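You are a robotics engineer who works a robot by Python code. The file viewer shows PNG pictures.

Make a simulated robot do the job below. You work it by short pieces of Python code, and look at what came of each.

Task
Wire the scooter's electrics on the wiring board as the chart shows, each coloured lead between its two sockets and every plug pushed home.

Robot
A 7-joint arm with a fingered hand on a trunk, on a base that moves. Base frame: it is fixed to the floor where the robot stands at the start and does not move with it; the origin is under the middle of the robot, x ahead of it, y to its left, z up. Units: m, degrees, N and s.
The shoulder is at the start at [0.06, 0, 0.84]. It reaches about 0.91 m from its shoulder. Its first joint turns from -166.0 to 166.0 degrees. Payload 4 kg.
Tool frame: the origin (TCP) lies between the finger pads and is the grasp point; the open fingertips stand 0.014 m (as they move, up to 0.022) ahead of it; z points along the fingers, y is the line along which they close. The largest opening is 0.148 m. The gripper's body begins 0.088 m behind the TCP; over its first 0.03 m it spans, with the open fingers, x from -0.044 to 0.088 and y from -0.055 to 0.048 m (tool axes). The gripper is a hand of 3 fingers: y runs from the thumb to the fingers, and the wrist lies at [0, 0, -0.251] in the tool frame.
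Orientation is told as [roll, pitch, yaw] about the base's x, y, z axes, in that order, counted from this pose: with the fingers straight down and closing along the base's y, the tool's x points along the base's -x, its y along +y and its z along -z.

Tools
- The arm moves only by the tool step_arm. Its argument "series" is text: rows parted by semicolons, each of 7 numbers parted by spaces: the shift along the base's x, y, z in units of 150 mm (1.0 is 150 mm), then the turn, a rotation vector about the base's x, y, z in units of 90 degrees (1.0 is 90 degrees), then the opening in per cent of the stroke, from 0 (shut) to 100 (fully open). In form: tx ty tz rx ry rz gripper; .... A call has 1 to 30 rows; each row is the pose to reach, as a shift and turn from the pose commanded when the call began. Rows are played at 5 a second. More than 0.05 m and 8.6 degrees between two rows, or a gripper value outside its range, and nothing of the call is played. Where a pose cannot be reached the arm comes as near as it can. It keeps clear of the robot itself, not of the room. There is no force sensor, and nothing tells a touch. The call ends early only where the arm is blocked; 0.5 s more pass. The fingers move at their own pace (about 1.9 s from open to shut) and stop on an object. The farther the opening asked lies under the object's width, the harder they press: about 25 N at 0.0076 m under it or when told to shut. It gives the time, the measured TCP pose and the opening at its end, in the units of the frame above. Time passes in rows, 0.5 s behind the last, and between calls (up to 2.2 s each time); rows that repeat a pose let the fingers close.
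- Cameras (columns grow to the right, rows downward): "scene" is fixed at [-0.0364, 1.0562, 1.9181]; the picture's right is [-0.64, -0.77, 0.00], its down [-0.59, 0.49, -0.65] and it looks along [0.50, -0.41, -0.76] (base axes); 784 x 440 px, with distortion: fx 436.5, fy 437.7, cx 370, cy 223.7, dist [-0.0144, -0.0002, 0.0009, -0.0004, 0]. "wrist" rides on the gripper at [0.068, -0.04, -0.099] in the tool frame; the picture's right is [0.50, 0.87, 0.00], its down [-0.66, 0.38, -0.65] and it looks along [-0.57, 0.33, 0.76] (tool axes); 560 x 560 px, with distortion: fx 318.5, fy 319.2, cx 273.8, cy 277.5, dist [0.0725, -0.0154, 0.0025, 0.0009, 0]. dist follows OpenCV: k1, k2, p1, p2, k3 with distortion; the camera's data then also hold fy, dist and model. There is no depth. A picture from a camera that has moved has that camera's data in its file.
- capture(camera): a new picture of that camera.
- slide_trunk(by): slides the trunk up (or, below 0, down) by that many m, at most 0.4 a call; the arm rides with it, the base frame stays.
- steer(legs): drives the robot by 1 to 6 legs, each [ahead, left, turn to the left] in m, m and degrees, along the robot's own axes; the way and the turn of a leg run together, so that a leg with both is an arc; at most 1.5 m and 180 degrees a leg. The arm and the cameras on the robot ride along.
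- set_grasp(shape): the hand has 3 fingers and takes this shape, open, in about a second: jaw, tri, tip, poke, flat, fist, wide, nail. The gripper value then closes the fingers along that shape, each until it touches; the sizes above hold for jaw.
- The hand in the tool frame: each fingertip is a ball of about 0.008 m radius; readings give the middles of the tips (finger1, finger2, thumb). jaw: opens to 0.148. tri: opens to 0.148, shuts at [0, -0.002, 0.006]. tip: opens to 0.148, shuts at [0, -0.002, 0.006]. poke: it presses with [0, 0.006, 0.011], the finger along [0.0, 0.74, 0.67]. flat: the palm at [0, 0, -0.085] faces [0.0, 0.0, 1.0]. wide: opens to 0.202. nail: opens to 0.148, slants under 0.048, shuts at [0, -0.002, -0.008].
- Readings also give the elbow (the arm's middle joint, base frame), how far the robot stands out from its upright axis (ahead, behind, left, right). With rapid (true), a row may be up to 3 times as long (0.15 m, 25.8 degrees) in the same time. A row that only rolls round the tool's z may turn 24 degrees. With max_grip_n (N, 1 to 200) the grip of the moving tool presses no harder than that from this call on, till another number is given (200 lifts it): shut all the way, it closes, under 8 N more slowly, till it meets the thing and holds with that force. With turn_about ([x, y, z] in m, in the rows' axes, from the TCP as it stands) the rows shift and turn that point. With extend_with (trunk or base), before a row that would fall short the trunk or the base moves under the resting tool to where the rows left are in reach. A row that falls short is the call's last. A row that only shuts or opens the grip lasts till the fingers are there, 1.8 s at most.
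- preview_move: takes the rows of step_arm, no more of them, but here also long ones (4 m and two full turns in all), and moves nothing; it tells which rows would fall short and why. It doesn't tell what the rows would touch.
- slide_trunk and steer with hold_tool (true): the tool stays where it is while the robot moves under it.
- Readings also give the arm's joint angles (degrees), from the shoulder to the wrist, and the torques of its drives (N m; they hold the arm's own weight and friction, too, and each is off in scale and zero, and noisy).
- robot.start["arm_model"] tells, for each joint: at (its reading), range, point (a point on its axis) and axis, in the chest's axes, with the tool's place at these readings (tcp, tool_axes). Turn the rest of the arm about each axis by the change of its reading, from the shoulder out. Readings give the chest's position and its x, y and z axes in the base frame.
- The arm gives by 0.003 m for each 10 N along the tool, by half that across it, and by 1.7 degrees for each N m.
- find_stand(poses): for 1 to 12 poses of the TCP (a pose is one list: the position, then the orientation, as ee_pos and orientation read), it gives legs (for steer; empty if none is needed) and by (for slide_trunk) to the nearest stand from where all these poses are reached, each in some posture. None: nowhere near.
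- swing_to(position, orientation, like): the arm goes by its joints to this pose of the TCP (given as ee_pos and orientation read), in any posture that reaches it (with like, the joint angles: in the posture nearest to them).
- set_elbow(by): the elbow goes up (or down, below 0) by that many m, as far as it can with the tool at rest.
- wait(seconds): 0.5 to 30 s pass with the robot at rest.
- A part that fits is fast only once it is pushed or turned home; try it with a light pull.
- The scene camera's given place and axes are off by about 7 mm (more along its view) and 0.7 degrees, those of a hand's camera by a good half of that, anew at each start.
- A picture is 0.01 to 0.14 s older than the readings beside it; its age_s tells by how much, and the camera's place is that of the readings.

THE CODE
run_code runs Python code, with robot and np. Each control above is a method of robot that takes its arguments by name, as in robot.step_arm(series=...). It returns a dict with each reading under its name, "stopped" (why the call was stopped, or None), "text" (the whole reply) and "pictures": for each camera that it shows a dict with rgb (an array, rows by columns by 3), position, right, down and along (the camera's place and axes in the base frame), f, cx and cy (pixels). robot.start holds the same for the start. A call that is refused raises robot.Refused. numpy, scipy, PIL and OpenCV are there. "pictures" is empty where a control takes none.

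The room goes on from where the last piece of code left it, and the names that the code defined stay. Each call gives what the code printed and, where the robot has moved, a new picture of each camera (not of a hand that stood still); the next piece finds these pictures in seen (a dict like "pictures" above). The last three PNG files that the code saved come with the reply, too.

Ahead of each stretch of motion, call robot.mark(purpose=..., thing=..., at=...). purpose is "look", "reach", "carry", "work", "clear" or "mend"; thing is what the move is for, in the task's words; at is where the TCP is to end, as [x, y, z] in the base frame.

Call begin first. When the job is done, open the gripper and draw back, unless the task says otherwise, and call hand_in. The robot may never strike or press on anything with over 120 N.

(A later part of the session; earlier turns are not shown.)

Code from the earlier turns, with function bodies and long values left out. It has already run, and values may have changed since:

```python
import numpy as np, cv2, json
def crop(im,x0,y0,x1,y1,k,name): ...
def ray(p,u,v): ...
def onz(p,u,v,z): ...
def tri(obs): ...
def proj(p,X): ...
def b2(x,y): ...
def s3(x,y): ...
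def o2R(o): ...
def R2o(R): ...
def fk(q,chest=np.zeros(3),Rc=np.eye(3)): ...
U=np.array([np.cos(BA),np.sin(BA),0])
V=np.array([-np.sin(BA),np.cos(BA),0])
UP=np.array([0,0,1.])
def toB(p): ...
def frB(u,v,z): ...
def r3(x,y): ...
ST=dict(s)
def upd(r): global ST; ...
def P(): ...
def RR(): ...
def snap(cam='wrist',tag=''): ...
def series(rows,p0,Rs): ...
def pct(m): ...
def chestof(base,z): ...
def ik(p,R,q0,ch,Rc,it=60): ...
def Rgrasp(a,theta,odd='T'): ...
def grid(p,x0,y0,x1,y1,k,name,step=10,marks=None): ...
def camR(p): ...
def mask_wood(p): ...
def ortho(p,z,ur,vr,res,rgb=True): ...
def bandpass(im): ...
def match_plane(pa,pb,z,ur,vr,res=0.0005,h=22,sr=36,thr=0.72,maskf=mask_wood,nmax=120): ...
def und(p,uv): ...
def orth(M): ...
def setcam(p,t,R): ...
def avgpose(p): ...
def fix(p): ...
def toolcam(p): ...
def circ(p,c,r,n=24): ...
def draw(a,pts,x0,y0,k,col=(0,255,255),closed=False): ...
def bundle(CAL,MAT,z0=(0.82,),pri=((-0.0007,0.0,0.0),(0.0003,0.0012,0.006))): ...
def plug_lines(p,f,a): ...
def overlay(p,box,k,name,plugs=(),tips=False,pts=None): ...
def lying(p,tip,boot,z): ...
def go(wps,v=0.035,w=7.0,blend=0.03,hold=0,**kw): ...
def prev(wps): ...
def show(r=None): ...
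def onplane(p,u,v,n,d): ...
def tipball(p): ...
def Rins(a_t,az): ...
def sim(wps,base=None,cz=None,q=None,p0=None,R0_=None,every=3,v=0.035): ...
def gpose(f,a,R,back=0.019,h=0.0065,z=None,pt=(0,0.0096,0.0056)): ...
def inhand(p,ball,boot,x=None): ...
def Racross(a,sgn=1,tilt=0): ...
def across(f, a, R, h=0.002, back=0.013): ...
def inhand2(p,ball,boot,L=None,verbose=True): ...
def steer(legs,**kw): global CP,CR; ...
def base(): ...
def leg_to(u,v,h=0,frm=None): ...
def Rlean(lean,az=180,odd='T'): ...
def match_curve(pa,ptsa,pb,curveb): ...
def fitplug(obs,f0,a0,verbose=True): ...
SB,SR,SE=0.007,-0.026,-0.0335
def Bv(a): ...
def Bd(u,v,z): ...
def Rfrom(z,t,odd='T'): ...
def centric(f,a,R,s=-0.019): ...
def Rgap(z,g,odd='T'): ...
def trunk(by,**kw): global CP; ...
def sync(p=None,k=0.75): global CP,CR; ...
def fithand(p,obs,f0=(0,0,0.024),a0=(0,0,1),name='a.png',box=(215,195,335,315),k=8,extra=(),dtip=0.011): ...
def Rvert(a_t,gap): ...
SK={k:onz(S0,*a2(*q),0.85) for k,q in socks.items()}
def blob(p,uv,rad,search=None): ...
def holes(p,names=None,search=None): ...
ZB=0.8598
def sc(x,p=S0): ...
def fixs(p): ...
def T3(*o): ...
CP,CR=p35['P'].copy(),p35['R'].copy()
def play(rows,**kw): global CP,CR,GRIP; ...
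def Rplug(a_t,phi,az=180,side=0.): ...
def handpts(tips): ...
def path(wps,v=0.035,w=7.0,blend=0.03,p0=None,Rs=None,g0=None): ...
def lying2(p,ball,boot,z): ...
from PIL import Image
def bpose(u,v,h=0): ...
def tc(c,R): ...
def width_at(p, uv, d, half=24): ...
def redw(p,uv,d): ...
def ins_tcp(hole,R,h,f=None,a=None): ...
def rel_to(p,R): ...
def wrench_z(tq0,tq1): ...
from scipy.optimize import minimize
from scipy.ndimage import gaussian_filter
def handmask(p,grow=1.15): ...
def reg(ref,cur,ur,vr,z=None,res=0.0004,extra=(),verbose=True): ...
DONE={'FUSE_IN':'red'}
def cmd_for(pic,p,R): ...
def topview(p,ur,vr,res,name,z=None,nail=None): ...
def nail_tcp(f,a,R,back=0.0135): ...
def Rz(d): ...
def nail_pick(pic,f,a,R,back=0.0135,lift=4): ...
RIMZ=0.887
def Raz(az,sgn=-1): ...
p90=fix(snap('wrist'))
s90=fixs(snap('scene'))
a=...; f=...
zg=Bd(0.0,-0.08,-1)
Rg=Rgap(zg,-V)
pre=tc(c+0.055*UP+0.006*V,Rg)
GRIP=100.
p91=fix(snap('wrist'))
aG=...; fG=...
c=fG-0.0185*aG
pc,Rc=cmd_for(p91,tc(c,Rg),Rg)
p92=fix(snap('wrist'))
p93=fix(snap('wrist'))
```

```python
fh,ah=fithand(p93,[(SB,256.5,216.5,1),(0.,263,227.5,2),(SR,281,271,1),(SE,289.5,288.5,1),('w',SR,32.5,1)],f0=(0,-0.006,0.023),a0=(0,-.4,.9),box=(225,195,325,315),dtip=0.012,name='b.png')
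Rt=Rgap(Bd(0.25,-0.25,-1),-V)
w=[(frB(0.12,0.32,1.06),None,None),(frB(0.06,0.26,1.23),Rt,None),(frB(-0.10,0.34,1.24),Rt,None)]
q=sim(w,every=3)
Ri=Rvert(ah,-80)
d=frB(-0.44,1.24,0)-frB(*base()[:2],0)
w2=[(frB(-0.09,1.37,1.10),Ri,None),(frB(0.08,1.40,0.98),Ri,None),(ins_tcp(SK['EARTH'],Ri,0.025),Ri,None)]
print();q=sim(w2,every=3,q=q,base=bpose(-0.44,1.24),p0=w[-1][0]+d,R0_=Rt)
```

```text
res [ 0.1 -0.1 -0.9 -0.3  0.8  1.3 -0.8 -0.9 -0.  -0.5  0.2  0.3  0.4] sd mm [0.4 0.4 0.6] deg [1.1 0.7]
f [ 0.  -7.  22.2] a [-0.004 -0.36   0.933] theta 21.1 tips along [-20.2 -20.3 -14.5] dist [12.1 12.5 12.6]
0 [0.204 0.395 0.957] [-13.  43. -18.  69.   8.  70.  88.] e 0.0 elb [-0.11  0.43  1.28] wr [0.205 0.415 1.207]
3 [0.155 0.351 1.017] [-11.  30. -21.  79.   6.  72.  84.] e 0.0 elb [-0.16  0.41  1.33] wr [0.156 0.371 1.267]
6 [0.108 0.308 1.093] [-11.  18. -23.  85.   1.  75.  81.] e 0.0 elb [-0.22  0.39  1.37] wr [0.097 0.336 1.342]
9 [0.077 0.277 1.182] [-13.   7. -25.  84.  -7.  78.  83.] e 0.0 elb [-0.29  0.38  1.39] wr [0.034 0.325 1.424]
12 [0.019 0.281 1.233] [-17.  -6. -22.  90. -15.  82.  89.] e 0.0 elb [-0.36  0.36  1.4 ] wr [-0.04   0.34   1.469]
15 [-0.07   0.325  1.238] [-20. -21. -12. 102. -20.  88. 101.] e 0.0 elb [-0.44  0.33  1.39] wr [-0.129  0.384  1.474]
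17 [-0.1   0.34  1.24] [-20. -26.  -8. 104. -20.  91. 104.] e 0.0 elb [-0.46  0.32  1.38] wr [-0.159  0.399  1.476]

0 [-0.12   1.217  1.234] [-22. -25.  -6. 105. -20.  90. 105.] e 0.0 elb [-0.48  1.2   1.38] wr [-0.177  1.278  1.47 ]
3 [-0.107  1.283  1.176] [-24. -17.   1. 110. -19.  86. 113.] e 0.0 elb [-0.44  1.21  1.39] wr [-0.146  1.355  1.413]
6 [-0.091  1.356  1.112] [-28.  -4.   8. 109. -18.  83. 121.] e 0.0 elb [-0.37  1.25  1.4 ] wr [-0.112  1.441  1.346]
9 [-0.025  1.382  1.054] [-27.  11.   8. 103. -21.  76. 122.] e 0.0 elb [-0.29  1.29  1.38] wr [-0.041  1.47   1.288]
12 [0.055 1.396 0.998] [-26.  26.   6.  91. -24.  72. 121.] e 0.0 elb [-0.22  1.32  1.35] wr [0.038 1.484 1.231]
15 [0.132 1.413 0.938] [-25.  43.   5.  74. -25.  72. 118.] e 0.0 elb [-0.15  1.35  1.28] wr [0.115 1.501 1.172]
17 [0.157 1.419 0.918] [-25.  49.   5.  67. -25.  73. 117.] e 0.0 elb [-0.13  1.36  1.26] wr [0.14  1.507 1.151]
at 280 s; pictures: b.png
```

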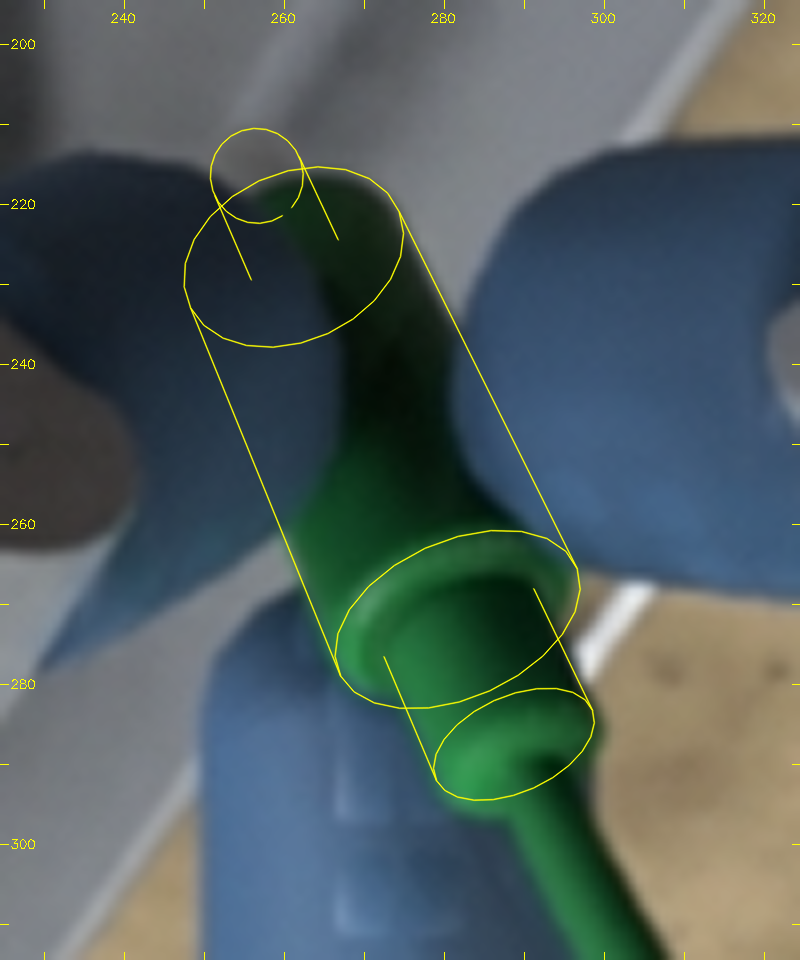

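```python
sync(p93)
go(w,v=0.036,w=7);show()
p94=fix(snap('wrist'))
overlay(toolcam(p94),(225,195,325,315),7,'a.png',plugs=[(fh,ah)])
```

```text
t 284.0 stopped None B [-0.1004  0.34    1.2379] ori [13.6, 13.9, -173.1] open 0.0132 meas-cmd mm [-0.4 -0.  -2.1] [0.  0.1 0.5]
  q [-19.3, -26.3, -7.1, 105.2, -19.8, 90.7, 104.0] tq [0.54, -0.63, 0.48, -7.27, -0.15, -0.19, -0.05] chest z 1.0597
  tips [[11.0, 5.2, 5.3], [-10.7, 5.8, 4.1], [-0.1, -13.6, 4.2]]
at 284 s; pictures: scene, wrist, a.png
```

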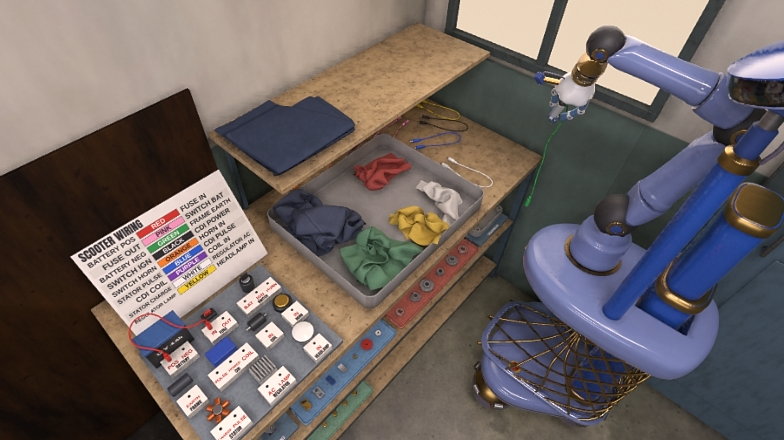

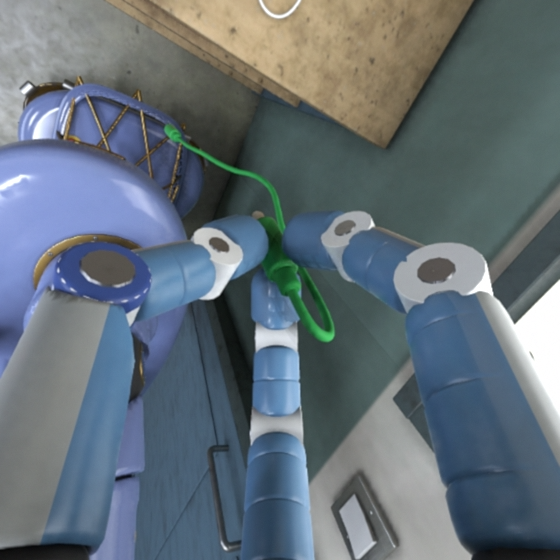

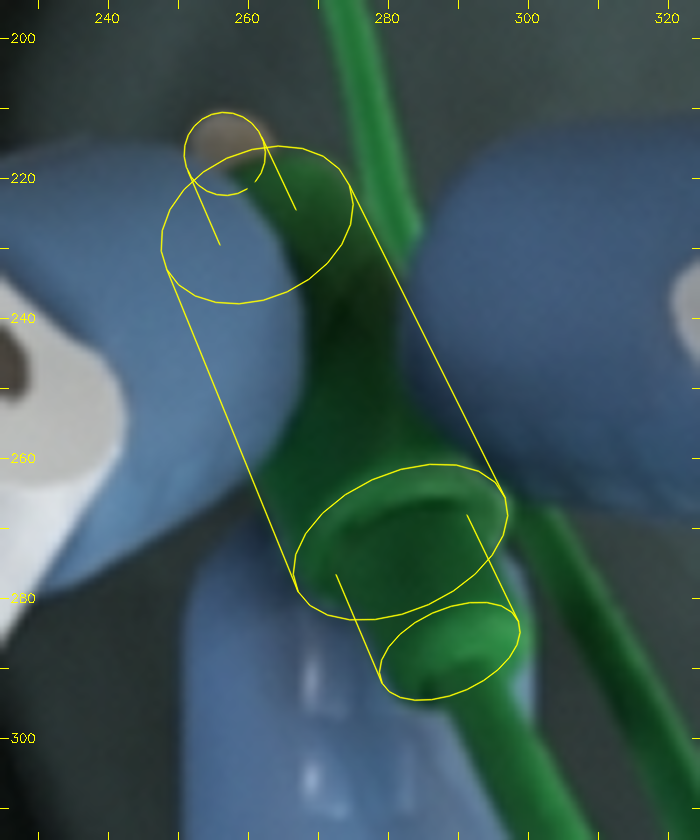

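```python
steer([leg_to(-0.44,1.228,0)]);print(base());show()
if ST['opening']>0.009:
    w2=[(frB(-0.09,1.375,1.10),Ri,None),(frB(0.07,1.405,0.98),Ri,None),(ins_tcp(SK['EARTH'],Ri,0.022),Ri,None)]
    sync()
    go(w2,v=0.035,hold=1);show()
p95=fix(snap('wrist'));s95=fixs(snap('scene'))
overlay(p95,(215,150,325,315),7,'a.png',plugs=[(p95['P']+p95['R']@fh,p95['R']@ah)],pts=[SK['EARTH']])
```

```text
[-0.4133  1.2369 -0.8   ]
t 292.4 stopped None B [-0.0982  1.1929  1.2388] ori [13.7, 13.9, -176.1] open 0.0126 meas-cmd mm [ 2.6 -0.1 -0.9] [-0.1  0.1  0.4]
  q [-19.2, -26.3, -7.2, 105.1, -19.8, 90.6, 103.8] tq [0.4, -0.75, 0.6, -6.91, -0.12, -0.38, -0.04] chest z 1.0594
  tips [[11.1, 6.2, 5.1], [-10.9, 5.9, 4.8], [0.2, -11.9, 5.3]]
t 296.7 stopped None B [0.1538 1.4182 0.9122] ori [20.9, 0.2, -163.5] open 0.0126 meas-cmd mm [-3.1 -0.9 -2.4] [0.2 0.1 0. ]
  q [-24.1, 44.3, 9.1, 76.1, -27.8, 69.9, 122.2] tq [0.32, -13.25, 0.65, -6.2, -0.25, 0.08, 0.04] chest z 1.0594
  tips [[11.1, 6.2, 5.1], [-10.7, 6.3, 5.0], [0.2, -11.9, 5.3]]
at 297 s; pictures: scene, wrist, a.png
```

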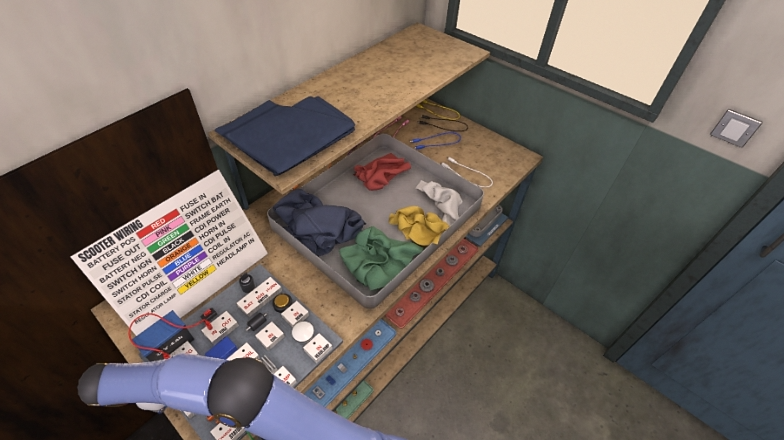

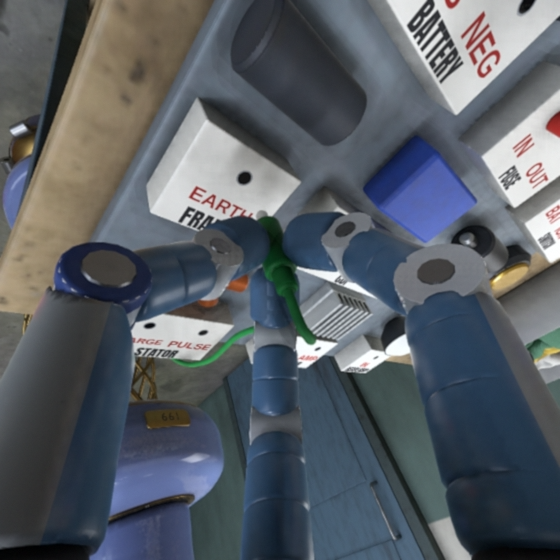

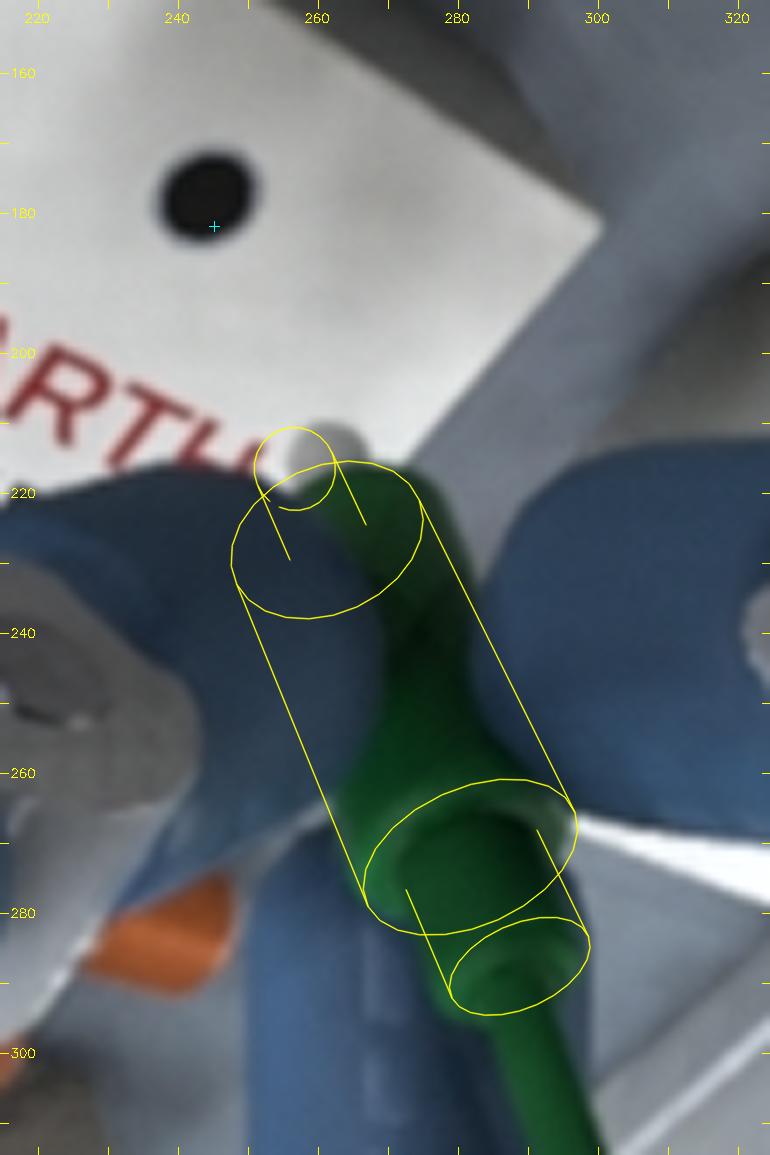

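```python
BLK={'BAT':['BAT_POS','BAT_NEG'],'FUSE':['FUSE_IN','FUSE_OUT'],'SW':['SW_BAT','SW_IGN','SW_HORN'],'EARTH':['EARTH'],'CDI':['CDI_PULSE','CDI_POWER','CDI_COIL'],'COIL':['COIL_IN'],'HORN':['HORN_IN'],'ST':['ST_CHARGE','ST_PULSE'],'REG':['REG_AC','REG_LAMP'],'LAMP':['LAMP_IN']}
def blockrange(k):
    b=[v for v in BLK.values() if k in v][0];c=np.array([toB(SK[x]) for x in b])
    return (c[:,0].mean()-0.042,c[:,0].mean()+(0.013 if 'BAT_POS' in b else 0.016)),(c[:,1].min()-0.027,c[:,1].max()+0.027)
def fz(tq0,tq1=None):
    ch,Rc=chestof(ST['robot x, y, heading'],ST['chest position'][2])
    x,Rx,pts,axs=fk(np.array(ST['joint angles']),ch,Rc)
    j=np.array([np.cross(axs[i],x-pts[i])[2] for i in range(7)])
    d=np.array(ST['joint torques'] if tq1 is None else tq1)-np.array(tq0)
    return round(float(-(j@d)/(j@j)),1)
class Ins: pass
I=Ins()
def ins_look():
    p=fix(snap('wrist'));ex=[tuple(proj(toolcam(p),I.f)[0])+(20,)]
    for k in DONE:
        if np.linalg.norm(SK[k]-I.H)<0.09:
            for h in (0.003,0.012,0.022,0.032):
                X=SK[k]+h*UP;d=(X-p['position'])@p['along']
                if d>0.05: ex.append(tuple(proj(p,X)[0])+(0.0085*p['f']/d,))
    q=reg(I.ref,p,I.ur,I.vr,extra=ex)
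    e=q['P']+q['R']@(I.f+0.0095*I.a)-I.H;print('tip-hole mm',(Bv(e)*1e3).round(1),'axis',Bv(q['R']@I.a).round(3));return q,e
def ins_align(k,ref,f,a,gap,uv=None,what=''):
    I.k,I.ref,I.f,I.a=k,ref,f,a;I.ur,I.vr=blockrange(k)
    if uv is None: uv=holes(ref,[k])[k][:2]
    I.H=onz(ref,*uv,ZB);print('hole',toB(I.H),'was',toB(SK[k]))
    I.R=Rvert(a,gap)
    robot.mark(purpose='work',thing=what,at=list(map(float,ins_tcp(I.H,I.R,-0.0095,f,a))))
    pc,Rc=cmd_for(ref,ins_tcp(I.H,I.R,0.004,f,a),I.R)
    go([(pc+0.006*UP,Rc,None),(pc,Rc,None)],v=0.010,w=3,blend=0.003,hold=1)
    q,e=ins_look()
    if np.hypot(*e[:2])>0.0013:
        p0=CP-np.r_[e[:2],0]+(0.003-e[2])*UP*(e[2]<0.002 or e[2]>0.005)
        play([(p0,CR,GRIP)]*2);q,e=ins_look()
    I.q,I.e=q,e;show()
    overlay(q,(225,185,325,315),7,'a.png',plugs=[(q['P']+q['R']@f,q['R']@a)],pts=[I.H])
def ins_press(grip=16,depth=0.021):
    e=I.e;I.tq0=list(ST['joint torques']);p0=CP-np.r_[e[:2],0]-e[2]*UP;I.p0=p0   # command at which the tip is in the mouth
    lean=-CR[:,2].copy();lean[2]=0;I.lean=lean
    play([(p0-UP*d,CR,GRIP) for d in (-0.0012,0.0015,0.0045)])
    q,e=ins_look();F=fz(I.tq0);print('half in, F',F)
    overlay(q,(225,185,325,315),7,'b.png',plugs=[(q['P']+q['R']@I.f,q['R']@I.a)],pts=[I.H])
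    if F>4.5 or e[2]>-0.002: print('CHECK');return False
    ds=np.r_[np.linspace(0.0075,depth,6)]
    play([(p0-UP*0.0045,CR,0.)]+[(p0-UP*d+lean*0.003*(d-0.0045)/0.0165,CR,0.) for d in ds],max_grip_n=grip);show()
    q,e=ins_look();print('pressed, F',fz(I.tq0));I.qp=q
    overlay(q,(225,185,325,315),7,'a.png',plugs=[(I.H,-UP)],pts=[I.H]);return True
def ins_pull(d=0.0105):
    d0=(I.p0-CP)[2]
    play([(I.p0-UP*x+I.lean*0.003*max(x-0.012,0)/0.009,CR,0.) for x in np.linspace(d0,d,4)[1:]]);show()
    q,e=ins_look();print('pull, F',fz(I.tq0));I.qq=q
    overlay(q,(225,185,325,315),7,'c.png',plugs=[(I.H,-UP)],pts=[I.H])
def ins_release(col,up=0.09,op=0.03,side=None):
    DONE[I.k]=col;SK[I.k]=I.H.copy()
    p0=CP-0.0012*UP+(0 if side is None else side)
    robot.mark(purpose='clear',thing=col+' plug in '+I.k.replace('_',' '),at=list(map(float,p0-CR[:,2]*up)))
    play([(p0,CR,pct(op))]*2)
    if up: go([(p0-CR[:,2]*up,None,None)],v=0.035);show()
fh,ah=fithand(p95,[(SB,261.3,215.6,0.7),(0.,266.5,227,2),(SR,280,270.5,1),(SE,287,288.5,1),('w',SR,32.5,1)],f0=fh,a0=ah,box=(225,195,325,315),k=7,dtip=0.012,name='b.png')
ins_align('EARTH',p95,fh,ah,-80,what='green plug into FRAME EARTH')
```

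```text
res [ 0.2 -0.  -0.7 -0.4  1.1  1.3 -0.5 -1.2 -0.3  0.7 -0.1 -0.6  0. ] sd mm [0.4 0.3 0.6] deg [0.9 0.6]
f [ 0.5 -5.5 23.5] a [ 0.031 -0.299  0.954] theta 17.5 tips along [-20.7 -21.5 -15.4] dist [12.6 12.  11.6]
hole [0.1589 1.419  0.8598] was [0.1574 1.4173 0.8598]
reg shift mm [0.69 0.15 3.55] ncc 0.905 TCP [0.1624 1.4211 0.9006]
tip-hole mm [3.6 0.2 7.3] axis [ 0.003  0.    -1.   ]
reg shift mm [2.53 0.77 5.25] ncc 0.799 TCP [0.1594 1.4226 0.8988]
tip-hole mm [0.6 1.7 5.5] axis [ 0.003 -0.    -1.   ]
t 298.6 stopped None B [0.1556 1.4221 0.8934] ori [17.4, -1.5, -163.8] open 0.0126 meas-cmd mm [-2.1  0.6 -1.6] [ 0.2 -0.1  0.4]
  q [-22.0, 46.6, 10.3, 74.5, -25.2, 68.9, 120.0] tq [0.41, -13.44, 0.98, -6.32, -0.12, 0.14, -0.01] chest z 1.0594
  tips [[11.1, 6.2, 5.1], [-10.7, 6.3, 5.0], [0.2, -11.9, 5.3]]
at 299 s; pictures: scene, wrist, b.png, a.png
```

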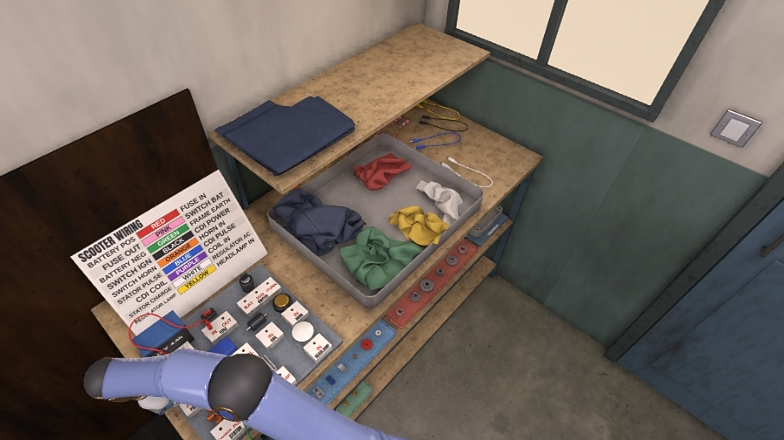

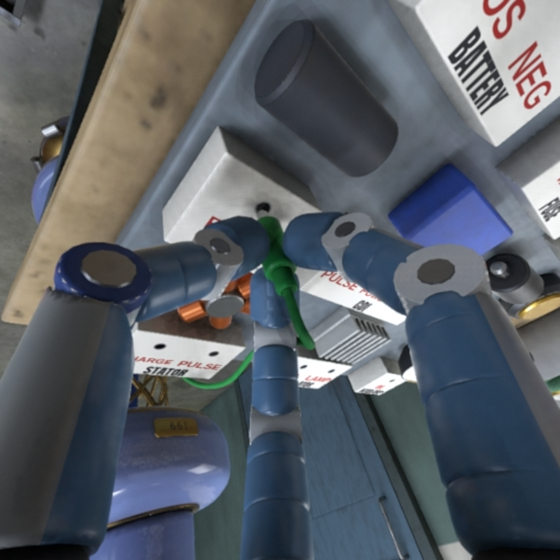

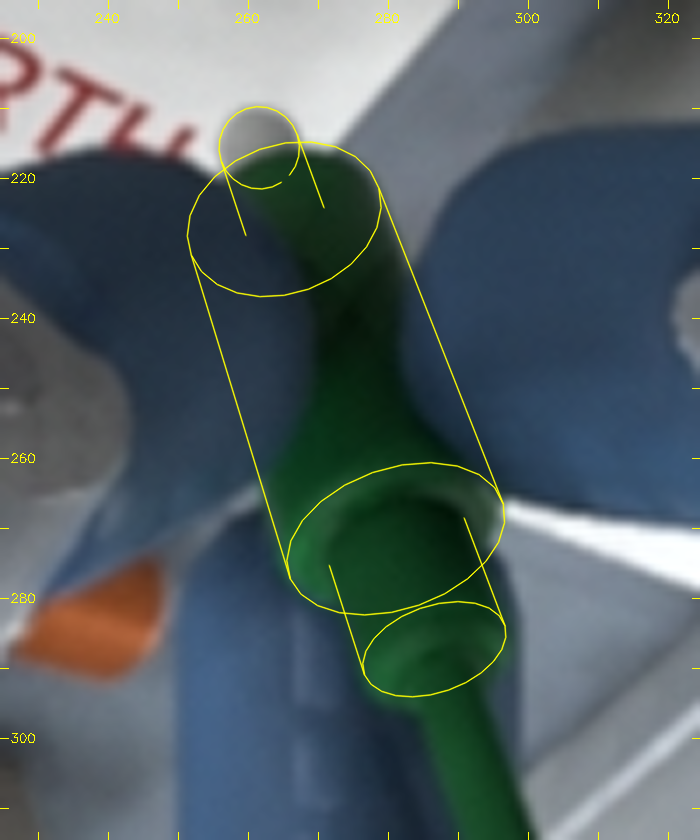

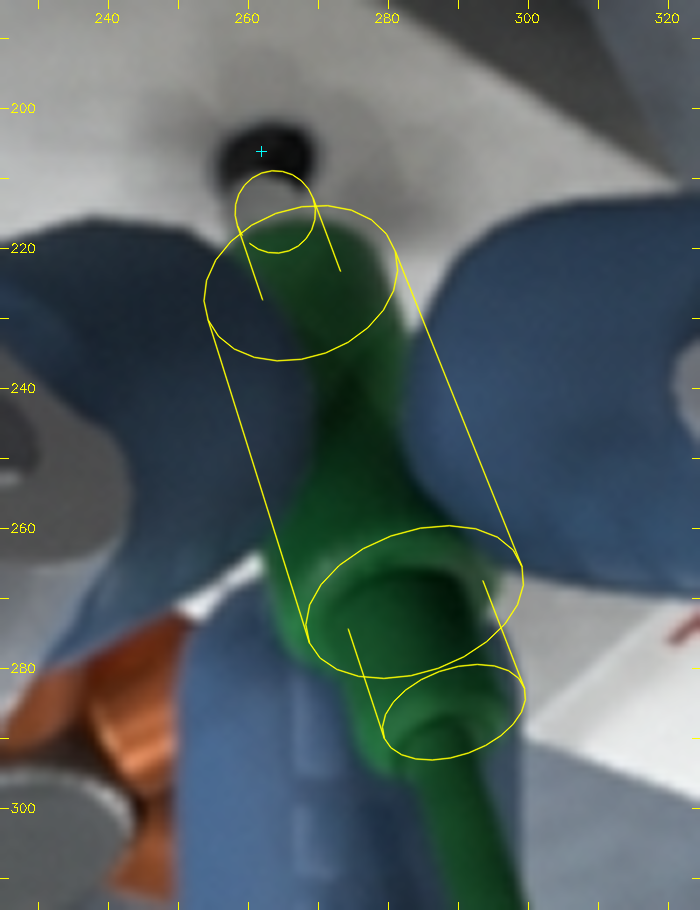

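```python
def plugmask(p,f,a,grow=0.0006):
    m=np.zeros((560,560),np.uint8);TC=toolcam(p)
    for s,r in [(x,0.0025) for x in np.linspace(0,0.007,6)]+[(x,0.006) for x in np.linspace(-0.026,-0.0025,12)]+[(-0.03,0.004)]:
        cv2.fillPoly(m,[np.round(circ(TC,f+s*a,r+grow)*16).astype(np.int32)],1,shift=4)
    return m
def findhole(p,H0,f=None,a=None,R=0.006):
    res=0.0002;b=toB(H0);ur=(b[0]-0.012,b[0]+0.012);vr=(b[1]-0.012,b[1]+0.012)
    im,mx,my=ortho(p,ZB,ur,vr,res);g=im.astype(np.float32).mean(2)
    m=handmask(p,1.05)
    if f is not None: m=m|plugmask(p,f,a)
    ok=cv2.remap(1-m.astype(np.float32),mx,my,cv2.INTER_LINEAR)>0.99
    ii,jj=np.mgrid[:g.shape[0],:g.shape[1]];uu=ur[1]-ii*res;vv=vr[1]-jj*res
    def sc(x):
        r=np.hypot(uu-b[0]-x[0]*1e-3,vv-b[1]-x[1]*1e-3);w=ok&(r<0.0055)
        t=1/(1+np.exp(-(r[w]-0.0033)/0.00025))
        if w.sum()<200 or (t<0.5).sum()<60: return 0
        return -np.corrcoef(t,g[w])[0,1]
    G_=np.arange(-R*1e3,R*1e3+.1,1.0);best=min(((sc((x,y)),x,y) for x in G_ for y in G_))
    r=minimize(sc,best[1:],method='Nelder-Mead',options=dict(initial_simplex=np.array(best[1:])+np.array([[0,0],[.5,0],[0,.5]]),xatol=0.02))
    return frB(b[0]+r.x[0]*1e-3,b[1]+r.x[1]*1e-3,ZB),-r.fun
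def reg3(ref,cur,ur,vr,extra=(),res=0.0004):
    def prep(p):
        g=p['rgb'][...,1].astype(np.float32);m=handmask(p)
        for q in extra: cv2.circle(m,(int(q[0]),int(q[1])),int(q[2]),1,-1)
        return np.log(g+20),1-m.astype(np.float32)
    def orth_(p,g,m):
        _,mx,my=ortho(p,ZB,ur,vr,res);return cv2.remap(g,mx,my,cv2.INTER_LINEAR),cv2.remap(m,mx,my,cv2.INTER_LINEAR)
    g0,m0=orth_(ref,*prep(ref));gc,mc=prep(cur);R=camR(cur);t=np.array(cur['position'])
    cam=lambda x:setcam(cur,t+x*1e-3,R)
    def hp(g,m,s):
        w=gaussian_filter(m,5)+1e-6;return gaussian_filter((g-gaussian_filter(g*m,5)/w)*m,s)
    x=np.zeros(3)
    for s in (2.5,1):
        m=(m0*orth_(cam(x),gc,mc)[1]>0.99).astype(np.float32);a=hp(g0,m,s)
        def cost(y):
            b=hp(orth_(cam(y),gc,mc)[0],m,s);return -(a*b).sum()/np.sqrt((a*a).sum()*(b*b).sum()+1e-12)+0.004*(y[0]**2+y[1]**2)+0.015*y[2]**2
        r=minimize(cost,x,method='Nelder-Mead',options=dict(initial_simplex=x+np.r_[np.zeros((1,3)),np.eye(3)*0.7],xatol=0.03,fatol=1e-5));x=r.x
    q=cam(x);q['P']=cur['P']+x*1e-3;print('  reg',Bv(x).round(1),'score',round(-r.fun,2),'TCP',toB(q['P']).round(4));return q
def ins_look(hole=False):
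    p=fix(snap('wrist'))
    if hole:
        Hn,c=findhole(p,I.H,I.f,I.a);print('  hole seen',(Bv(Hn-I.H)*1e3).round(1),'corr',round(c,2))
        if c>0.75:
            d=I.H-Hn;q=setcam(p,p['position']+d,camR(p));q['P']=p['P']+d
        else: hole=False
    if not hole:
        ex=[tuple(proj(toolcam(p),I.f)[0])+(20,)]
        for k in DONE:
            if np.linalg.norm(SK[k]-I.H)<0.09:
                for h in (0.003,0.012,0.022,0.032):
                    X=SK[k]+h*UP;d=(X-p['position'])@p['along']
                    if d>0.05: ex.append(tuple(proj(p,X)[0])+(0.0085*p['f']/d,))
        q=reg3(I.ref,p,I.ur,I.vr,extra=ex)
    e=q['P']+q['R']@(I.f+0.0095*I.a)-I.H;print('tip-hole mm',(Bv(e)*1e3).round(1),'axis',Bv(q['R']@I.a).round(3));return q,e
def ins_fix(e,h=0.003):
    p0=CP-np.r_[e[:2],0]+(h-e[2])*UP*(e[2]<0.002 or e[2]>0.005)
    play([(p0,CR,GRIP)]*2);return ins_look(True)
def ins_align(k,ref,f,a,gap,uv=None,what=''):
    I.k,I.ref,I.f,I.a=k,ref,f,a;I.ur,I.vr=blockrange(k)
    if uv is None: I.H,c=findhole(ref,SK[k],f,a);print('hole corr',round(c,2));assert c>0.75
    else: I.H=onz(ref,*uv,ZB)
    print('hole',toB(I.H),'was',toB(SK[k]))
    I.R=Rvert(a,gap)
    robot.mark(purpose='work',thing=what,at=list(map(float,ins_tcp(I.H,I.R,-0.0095,f,a))))
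    pc,Rc=cmd_for(ref,ins_tcp(I.H,I.R,0.0045,f,a),I.R)
    go([(pc+0.006*UP,Rc,None),(pc,Rc,None)],v=0.010,w=3,blend=0.003,hold=1)
    q,e=ins_look(True)
    if np.hypot(*e[:2])>0.0016: q,e=ins_fix(e)
    I.q,I.e=q,e;show()
    overlay(q,(225,185,325,315),7,'a.png',plugs=[(q['P']+q['R']@f,q['R']@a)],pts=[I.H])
print(findhole(p95,SK['EARTH'],fh,ah),I.H)
q,e=ins_look(True);q_,e_=ins_look()
overlay(q,(225,185,325,315),7,'a.png',plugs=[(q['P']+q['R']@fh,q['R']@ah)],pts=[I.H])
```

```text
(array([0.5148, 1.1678, 0.8598]), np.float64(0.9926283818800322)) [0.5148 1.1679 0.8598]
  hole seen [0.2 1.2 0. ] corr 0.98
tip-hole mm [-2.1 -0.2  0.2] axis [ 0.003 -0.    -1.   ]
  reg [ 0.  -1.1  0.7] score 0.82 TCP [0.1569 1.4208 0.8943]
tip-hole mm [-1.9 -0.1  0.9] axis [ 0.003 -0.    -1.   ]
at 299 s; pictures: a.png
```

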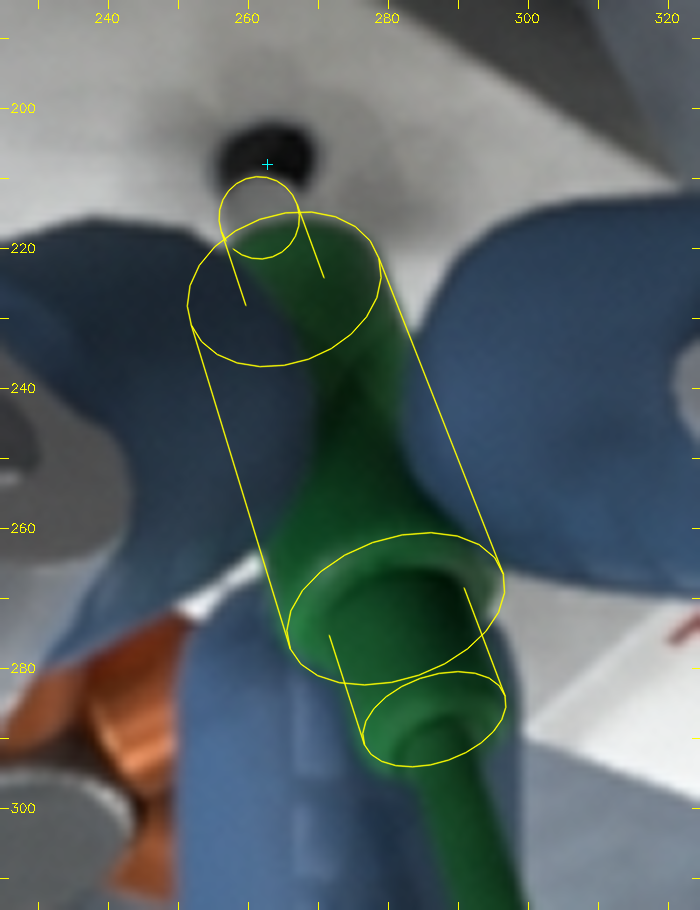

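```python
I.e=(e+e_)/2
ok=ins_press()
```

```text
reg [-0.1 -1.6  0.5] score 0.9 TCP [0.1597 1.4195 0.8904]
tip-hole mm [ 1.  -1.3 -2.9] axis [ 0.003  0.001 -1.   ]
half in, F 1.3
t 301.3 stopped None B [0.1598 1.4237 0.8786] ori [17.4, -1.3, -163.8] open 0.0135 meas-cmd mm [0.1 1.3 5.2] [ 0.2 -0.3  0.4]
  q [-22.4, 48.3, 9.8, 74.0, -25.4, 67.6, 120.4] tq [-0.12, -7.86, 1.07, -2.42, 0.41, -1.19, 0.03] chest z 1.0602
  tips [[8.1, 7.3, 4.5], [-11.4, 5.7, 4.7], [0.7, -9.7, 3.6]]
  reg [-0.9 -2.   0.7] score 0.87 TCP [0.1591 1.4209 0.8798]
tip-hole mm [  0.4   0.  -13.6] axis [ 0.007  0.001 -1.   ]
pressed, F 11.2
at 301 s; pictures: scene, wrist, b.png, a.png
```

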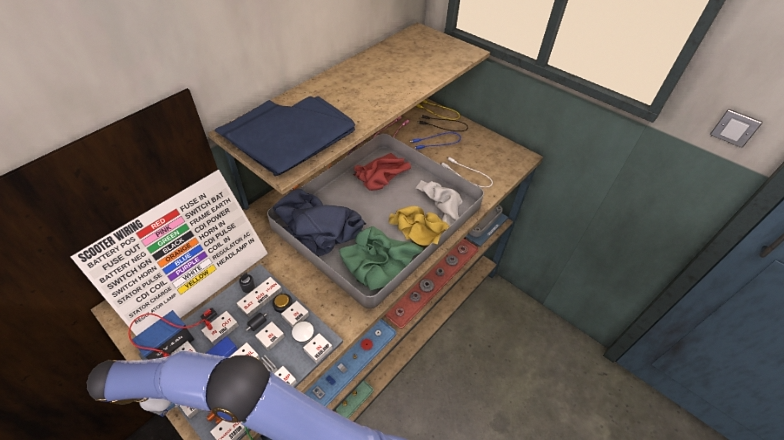

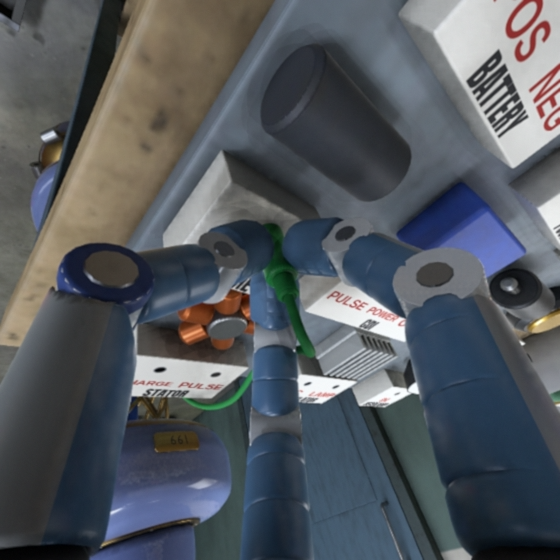

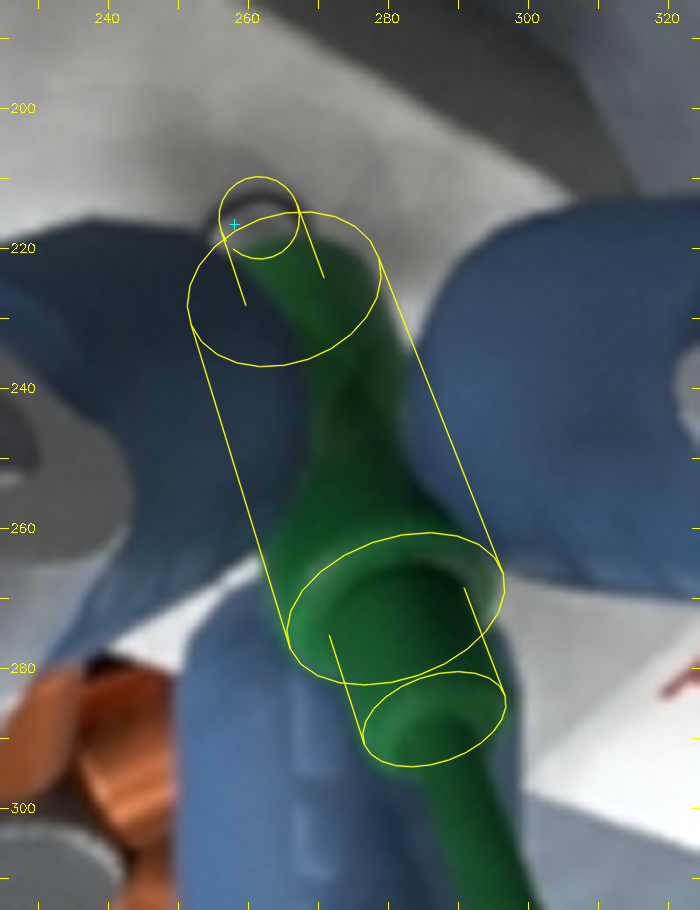

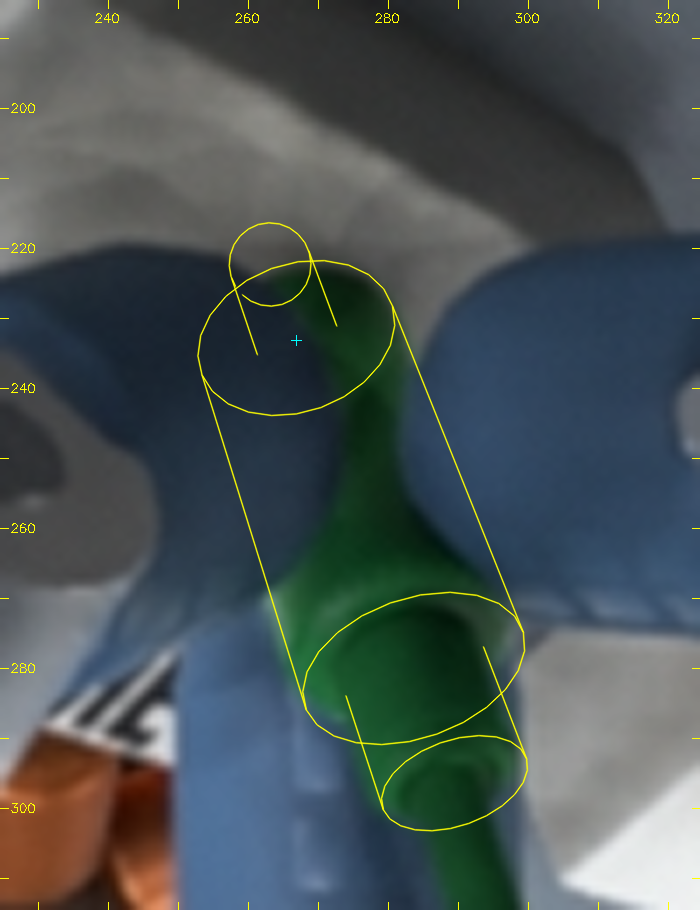

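```python
ins_pull()
if fz(I.tq0)<-1.2:
    ins_release('green')
    p96=fix(snap('wrist'));s96=fixs(snap('scene'))
    overlay(p96,(190,100,330,260),6,'a.png',plugs=[(I.H,-UP)])
```

```text
t 302.1 stopped None B [0.1589 1.4213 0.8813] ori [17.3, -1.6, -163.8] open 0.0136 meas-cmd mm [-0.6 -0.2 -2.6] [ 0.2 -0.   0.4]
  q [-22.2, 47.9, 9.8, 74.3, -25.1, 67.7, 120.0] tq [1.61, -14.6, -0.14, -7.03, -0.51, 0.79, -0.03] chest z 1.0594
  tips [[9.3, 5.8, 3.8], [-10.2, 4.2, 3.9], [-0.1, -10.7, 4.4]]
  reg [-0.  -2.1  0.7] score 0.86 TCP [0.1594 1.4189 0.8819]
tip-hole mm [  0.6  -1.9 -11.5] axis [ 0.001  0.002 -1.   ]
pull, F -2.4
t 304.4 stopped None B [0.1582 1.4504 0.97  ] ori [17.3, -1.6, -163.8] open 0.0289 meas-cmd mm [0.4 1.8 1.5] [ 0.2 -0.   0.4]
  q [-25.1, 44.5, 10.2, 64.1, -22.8, 80.9, 117.5] tq [0.13, -12.87, 0.63, -7.01, -0.19, 0.33, -0.05] chest z 1.0596
  tips [[20.3, 10.5, 6.0], [-19.9, 11.9, 5.8], [0.4, -23.4, 5.6]]
at 304 s; pictures: scene, wrist, c.png, a.png
```

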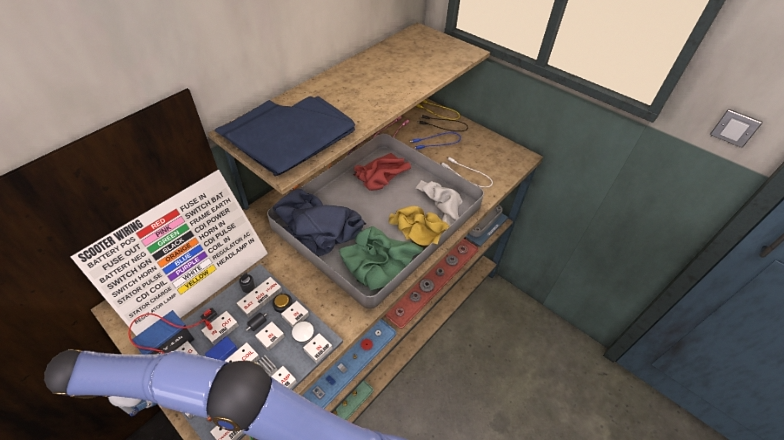

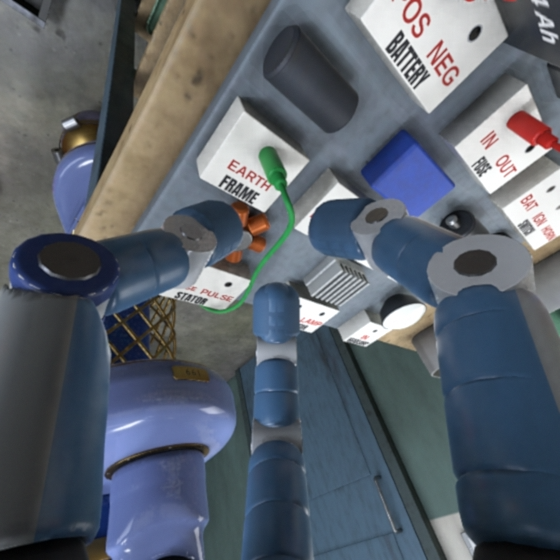

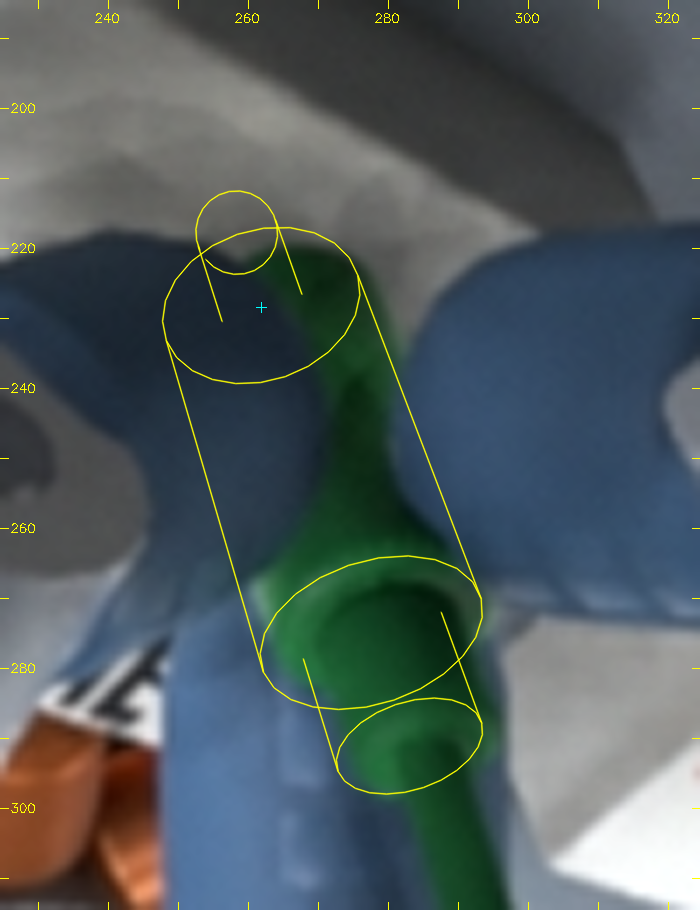

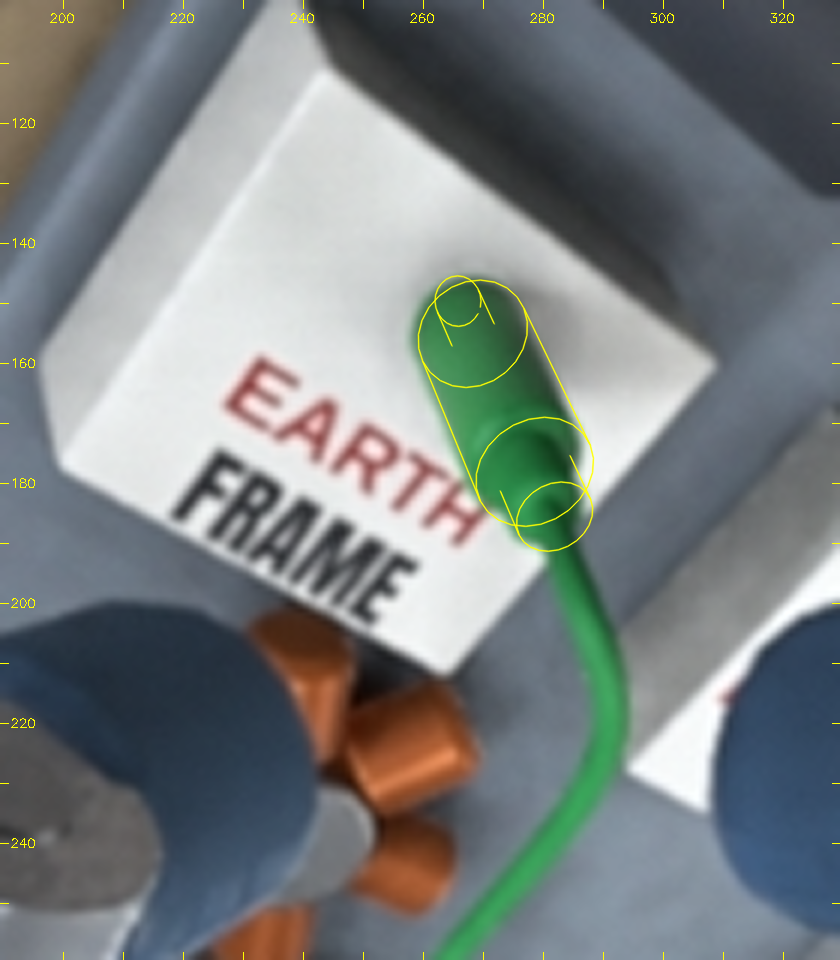

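```python
print(toB(onz(p96,222,311,0.86)),toB(onz(p96,205,310,0.85)))
zg=Bd(0.47,0,-0.883);Rg=Rgap(zg,U)
robot.mark(purpose='reach',thing='second green plug',at=list(map(float,frB(-0.03,1.365,0.69))))
sync(p96)
steer([leg_to(-0.485,1.232,0)]);print(base())
w=[(frB(-0.06,1.39,0.92),Rgap(Bd(0.25,-0.1,-1),Bd(1,-0.4,0)),None),(frB(-0.085,1.365,0.78),Rg,None)]
sim(w,every=3)
```

```text
[0.0049 1.3505 0.86  ] [-0.0111  1.359   0.85  ]
[-0.4862  1.2353  0.2   ]
0 [0.076 1.451 0.968] [-24.  43.  10.  67. -23.  79. 116.] e 0.0 elb [-0.2   1.35  1.28] wr [0.067 1.526 1.207]
3 [0.032 1.431 0.953] [-21.  32.  14.  90. -26.  64. 106.] e 0.0 elb [-0.24  1.32  1.33] wr [0.001 1.495 1.193]
6 [-0.017  1.409  0.935] [-16.  22.  18. 110. -29.  49.  92.] e 0.0 elb [-0.28  1.29  1.36] wr [-0.067  1.455  1.177]
9 [-0.061  1.388  0.906] [-12.  15.  20. 128. -34.  33.  80.] e 0.0 elb [-0.31  1.27  1.38] wr [-0.127  1.412  1.147]
12 [-0.079  1.371  0.812] [ -27.   26.    3.  143. -121.   18.  155.] e 0.0 elb [-0.27  1.32  1.35] wr [-0.185  1.378  1.039]
14 [-0.085  1.365  0.78 ] [ -19.   33.   11.  146. -141.   30.  168.] e 0.0 elb [-0.23  1.31  1.32] wr [-0.203  1.365  1.001]
at 306 s; pictures: scene, wrist
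```

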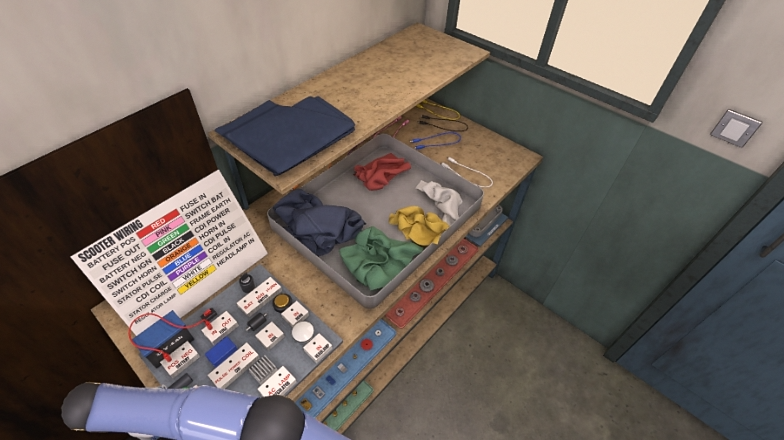

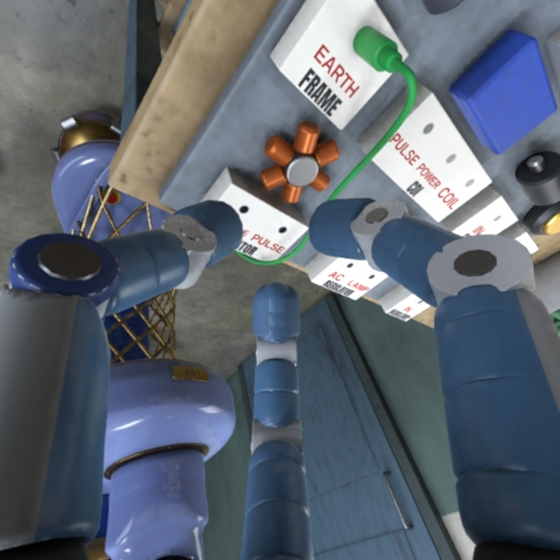

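```python
def simq(wps,base=None,cz=None,q=None,p0=None,R0_=None,v=0.035,w=7.0):
    ch,Rc=chestof(ST['robot x, y, heading'] if base is None else base,ST['chest position'][2] if cz is None else cz)
    q=np.array(ST['joint angles'] if q is None else q,float);Q=[q];E=[]
    for p,R,g in path(wps,v=v,w=w,p0=CP if p0 is None else p0,Rs=CR if R0_ is None else R0_):
        q,e,pts=ik(p,R,q,ch,Rc);Q.append(q);E.append(e)
    return np.array(Q),max(E)
def best_via(mk,vals,**kw):
    out=[]
    for x in vals:
        Q,e=simq(mk(x),**kw);c=np.abs(np.diff(Q,axis=0)).sum()+2e4*max(e-0.001,0);out.append((c,x,Q[-1].round(0),round(e,3)))
    for o in sorted(out,key=lambda o:o[0])[:3]: print(round(o[0]),o[1:])
    return min(out,key=lambda o:o[0])[1]
mk=lambda x:[(frB(-0.045,1.385,0.92),Rgap(Bd(0.12,x[0],-1),Bd(1,-0.3,0)),None),(frB(-0.07,1.37,0.85),Rgap(Bd(0.35,x[1],-1),U),None),(frB(-0.078,1.365,0.78),Rg,None)]
x=best_via(mk,[(a,b) for a in(-0.1,0,0.1,0.2) for b in (0,0.1,0.2,0.3)])
w=mk(x);sim(w,every=2)
```

```text
521 ((-0.1, 0.3), array([-53.,  36., -25., 145.,   5., -21.,  31.]), np.float64(0.0))
529 ((-0.1, 0.2), array([-65.,  40., -37., 145., -15., -22.,  55.]), np.float64(0.0))
534 ((0, 0.3), array([-51.,  35., -22., 145.,   8., -21.,  27.]), np.float64(0.0))
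0 [0.077 1.451 0.968] [-24.  43.  11.  66. -23.  79. 116.] e 0.0 elb [-0.19  1.35  1.28] wr [0.069 1.525 1.207]
2 [0.054 1.438 0.959] [-22.  37.  13.  79. -24.  71. 108.] e 0.0 elb [-0.21  1.33  1.31] wr [0.037 1.505 1.2  ]
4 [0.026 1.424 0.948] [-18.  31.  16.  92. -25.  63.  97.] e 0.0 elb [-0.24  1.31  1.33] wr [0.003 1.48  1.191]
6 [-0.001  1.409  0.937] [-13.  26.  20. 103. -25.  55.  84.] e 0.0 elb [-0.26  1.29  1.35] wr [-0.03   1.454  1.182]
8 [-0.028  1.394  0.927] [ -8.  22.  23. 112. -25.  48.  71.] e 0.0 elb [-0.27  1.27  1.36] wr [-0.059  1.426  1.173]
10 [-0.05   1.382  0.906] [ -2.  18.  26. 123. -23.  35.  58.] e 0.0 elb [-0.29  1.26  1.37] wr [-0.092  1.389  1.153]
12 [-0.062  1.375  0.871] [  8.  17.  29. 136. -23.  12.  47.] e 0.0 elb [-0.29  1.24  1.37] wr [-0.13   1.335  1.109]
14 [-0.072  1.369  0.83 ] [-16.  21.   2. 144. -22.  -9.  42.] e 0.0 elb [-0.28  1.28  1.36] wr [-0.163  1.32   1.058]
16 [-0.077  1.366  0.787] [-49.  33. -23. 145.   1. -20.  31.] e 0.0 elb [-0.28  1.39  1.32] wr [-0.191  1.358  1.011]
17 [-0.078  1.365  0.78 ] [-53.  36. -25. 145.   5. -21.  31.] e 0.0 elb [-0.28  1.41  1.31] wr [-0.196  1.365  1.001]
at 306 s; pictures: none, as the robot has not moved
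```

```python
go(w,v=0.035,w=7,hold=1);show()
p97=fix(snap('wrist'));s97=fixs(snap('scene'))
Image.fromarray(p97['rgb']).resize((1120,1120),Image.LANCZOS).save('w.png')
```

```text
t 309.7 stopped None B [-0.0776  1.3636  0.7818] ori [28.1, 0.2, -83.3] open 0.0288 meas-cmd mm [ 0.6 -1.3  1.8] [ 0.2 -0.1  0.3]
  q [-52.6, 35.2, -24.1, 144.8, 5.5, -21.3, 29.7] tq [1.02, -8.23, -2.22, -2.0, 0.02, -0.69, -0.03] chest z 1.0602
  tips [[20.3, 10.5, 6.0], [-19.9, 11.9, 5.8], [0.4, -23.4, 5.6]]
at 310 s; pictures: scene, wrist, w.png
```

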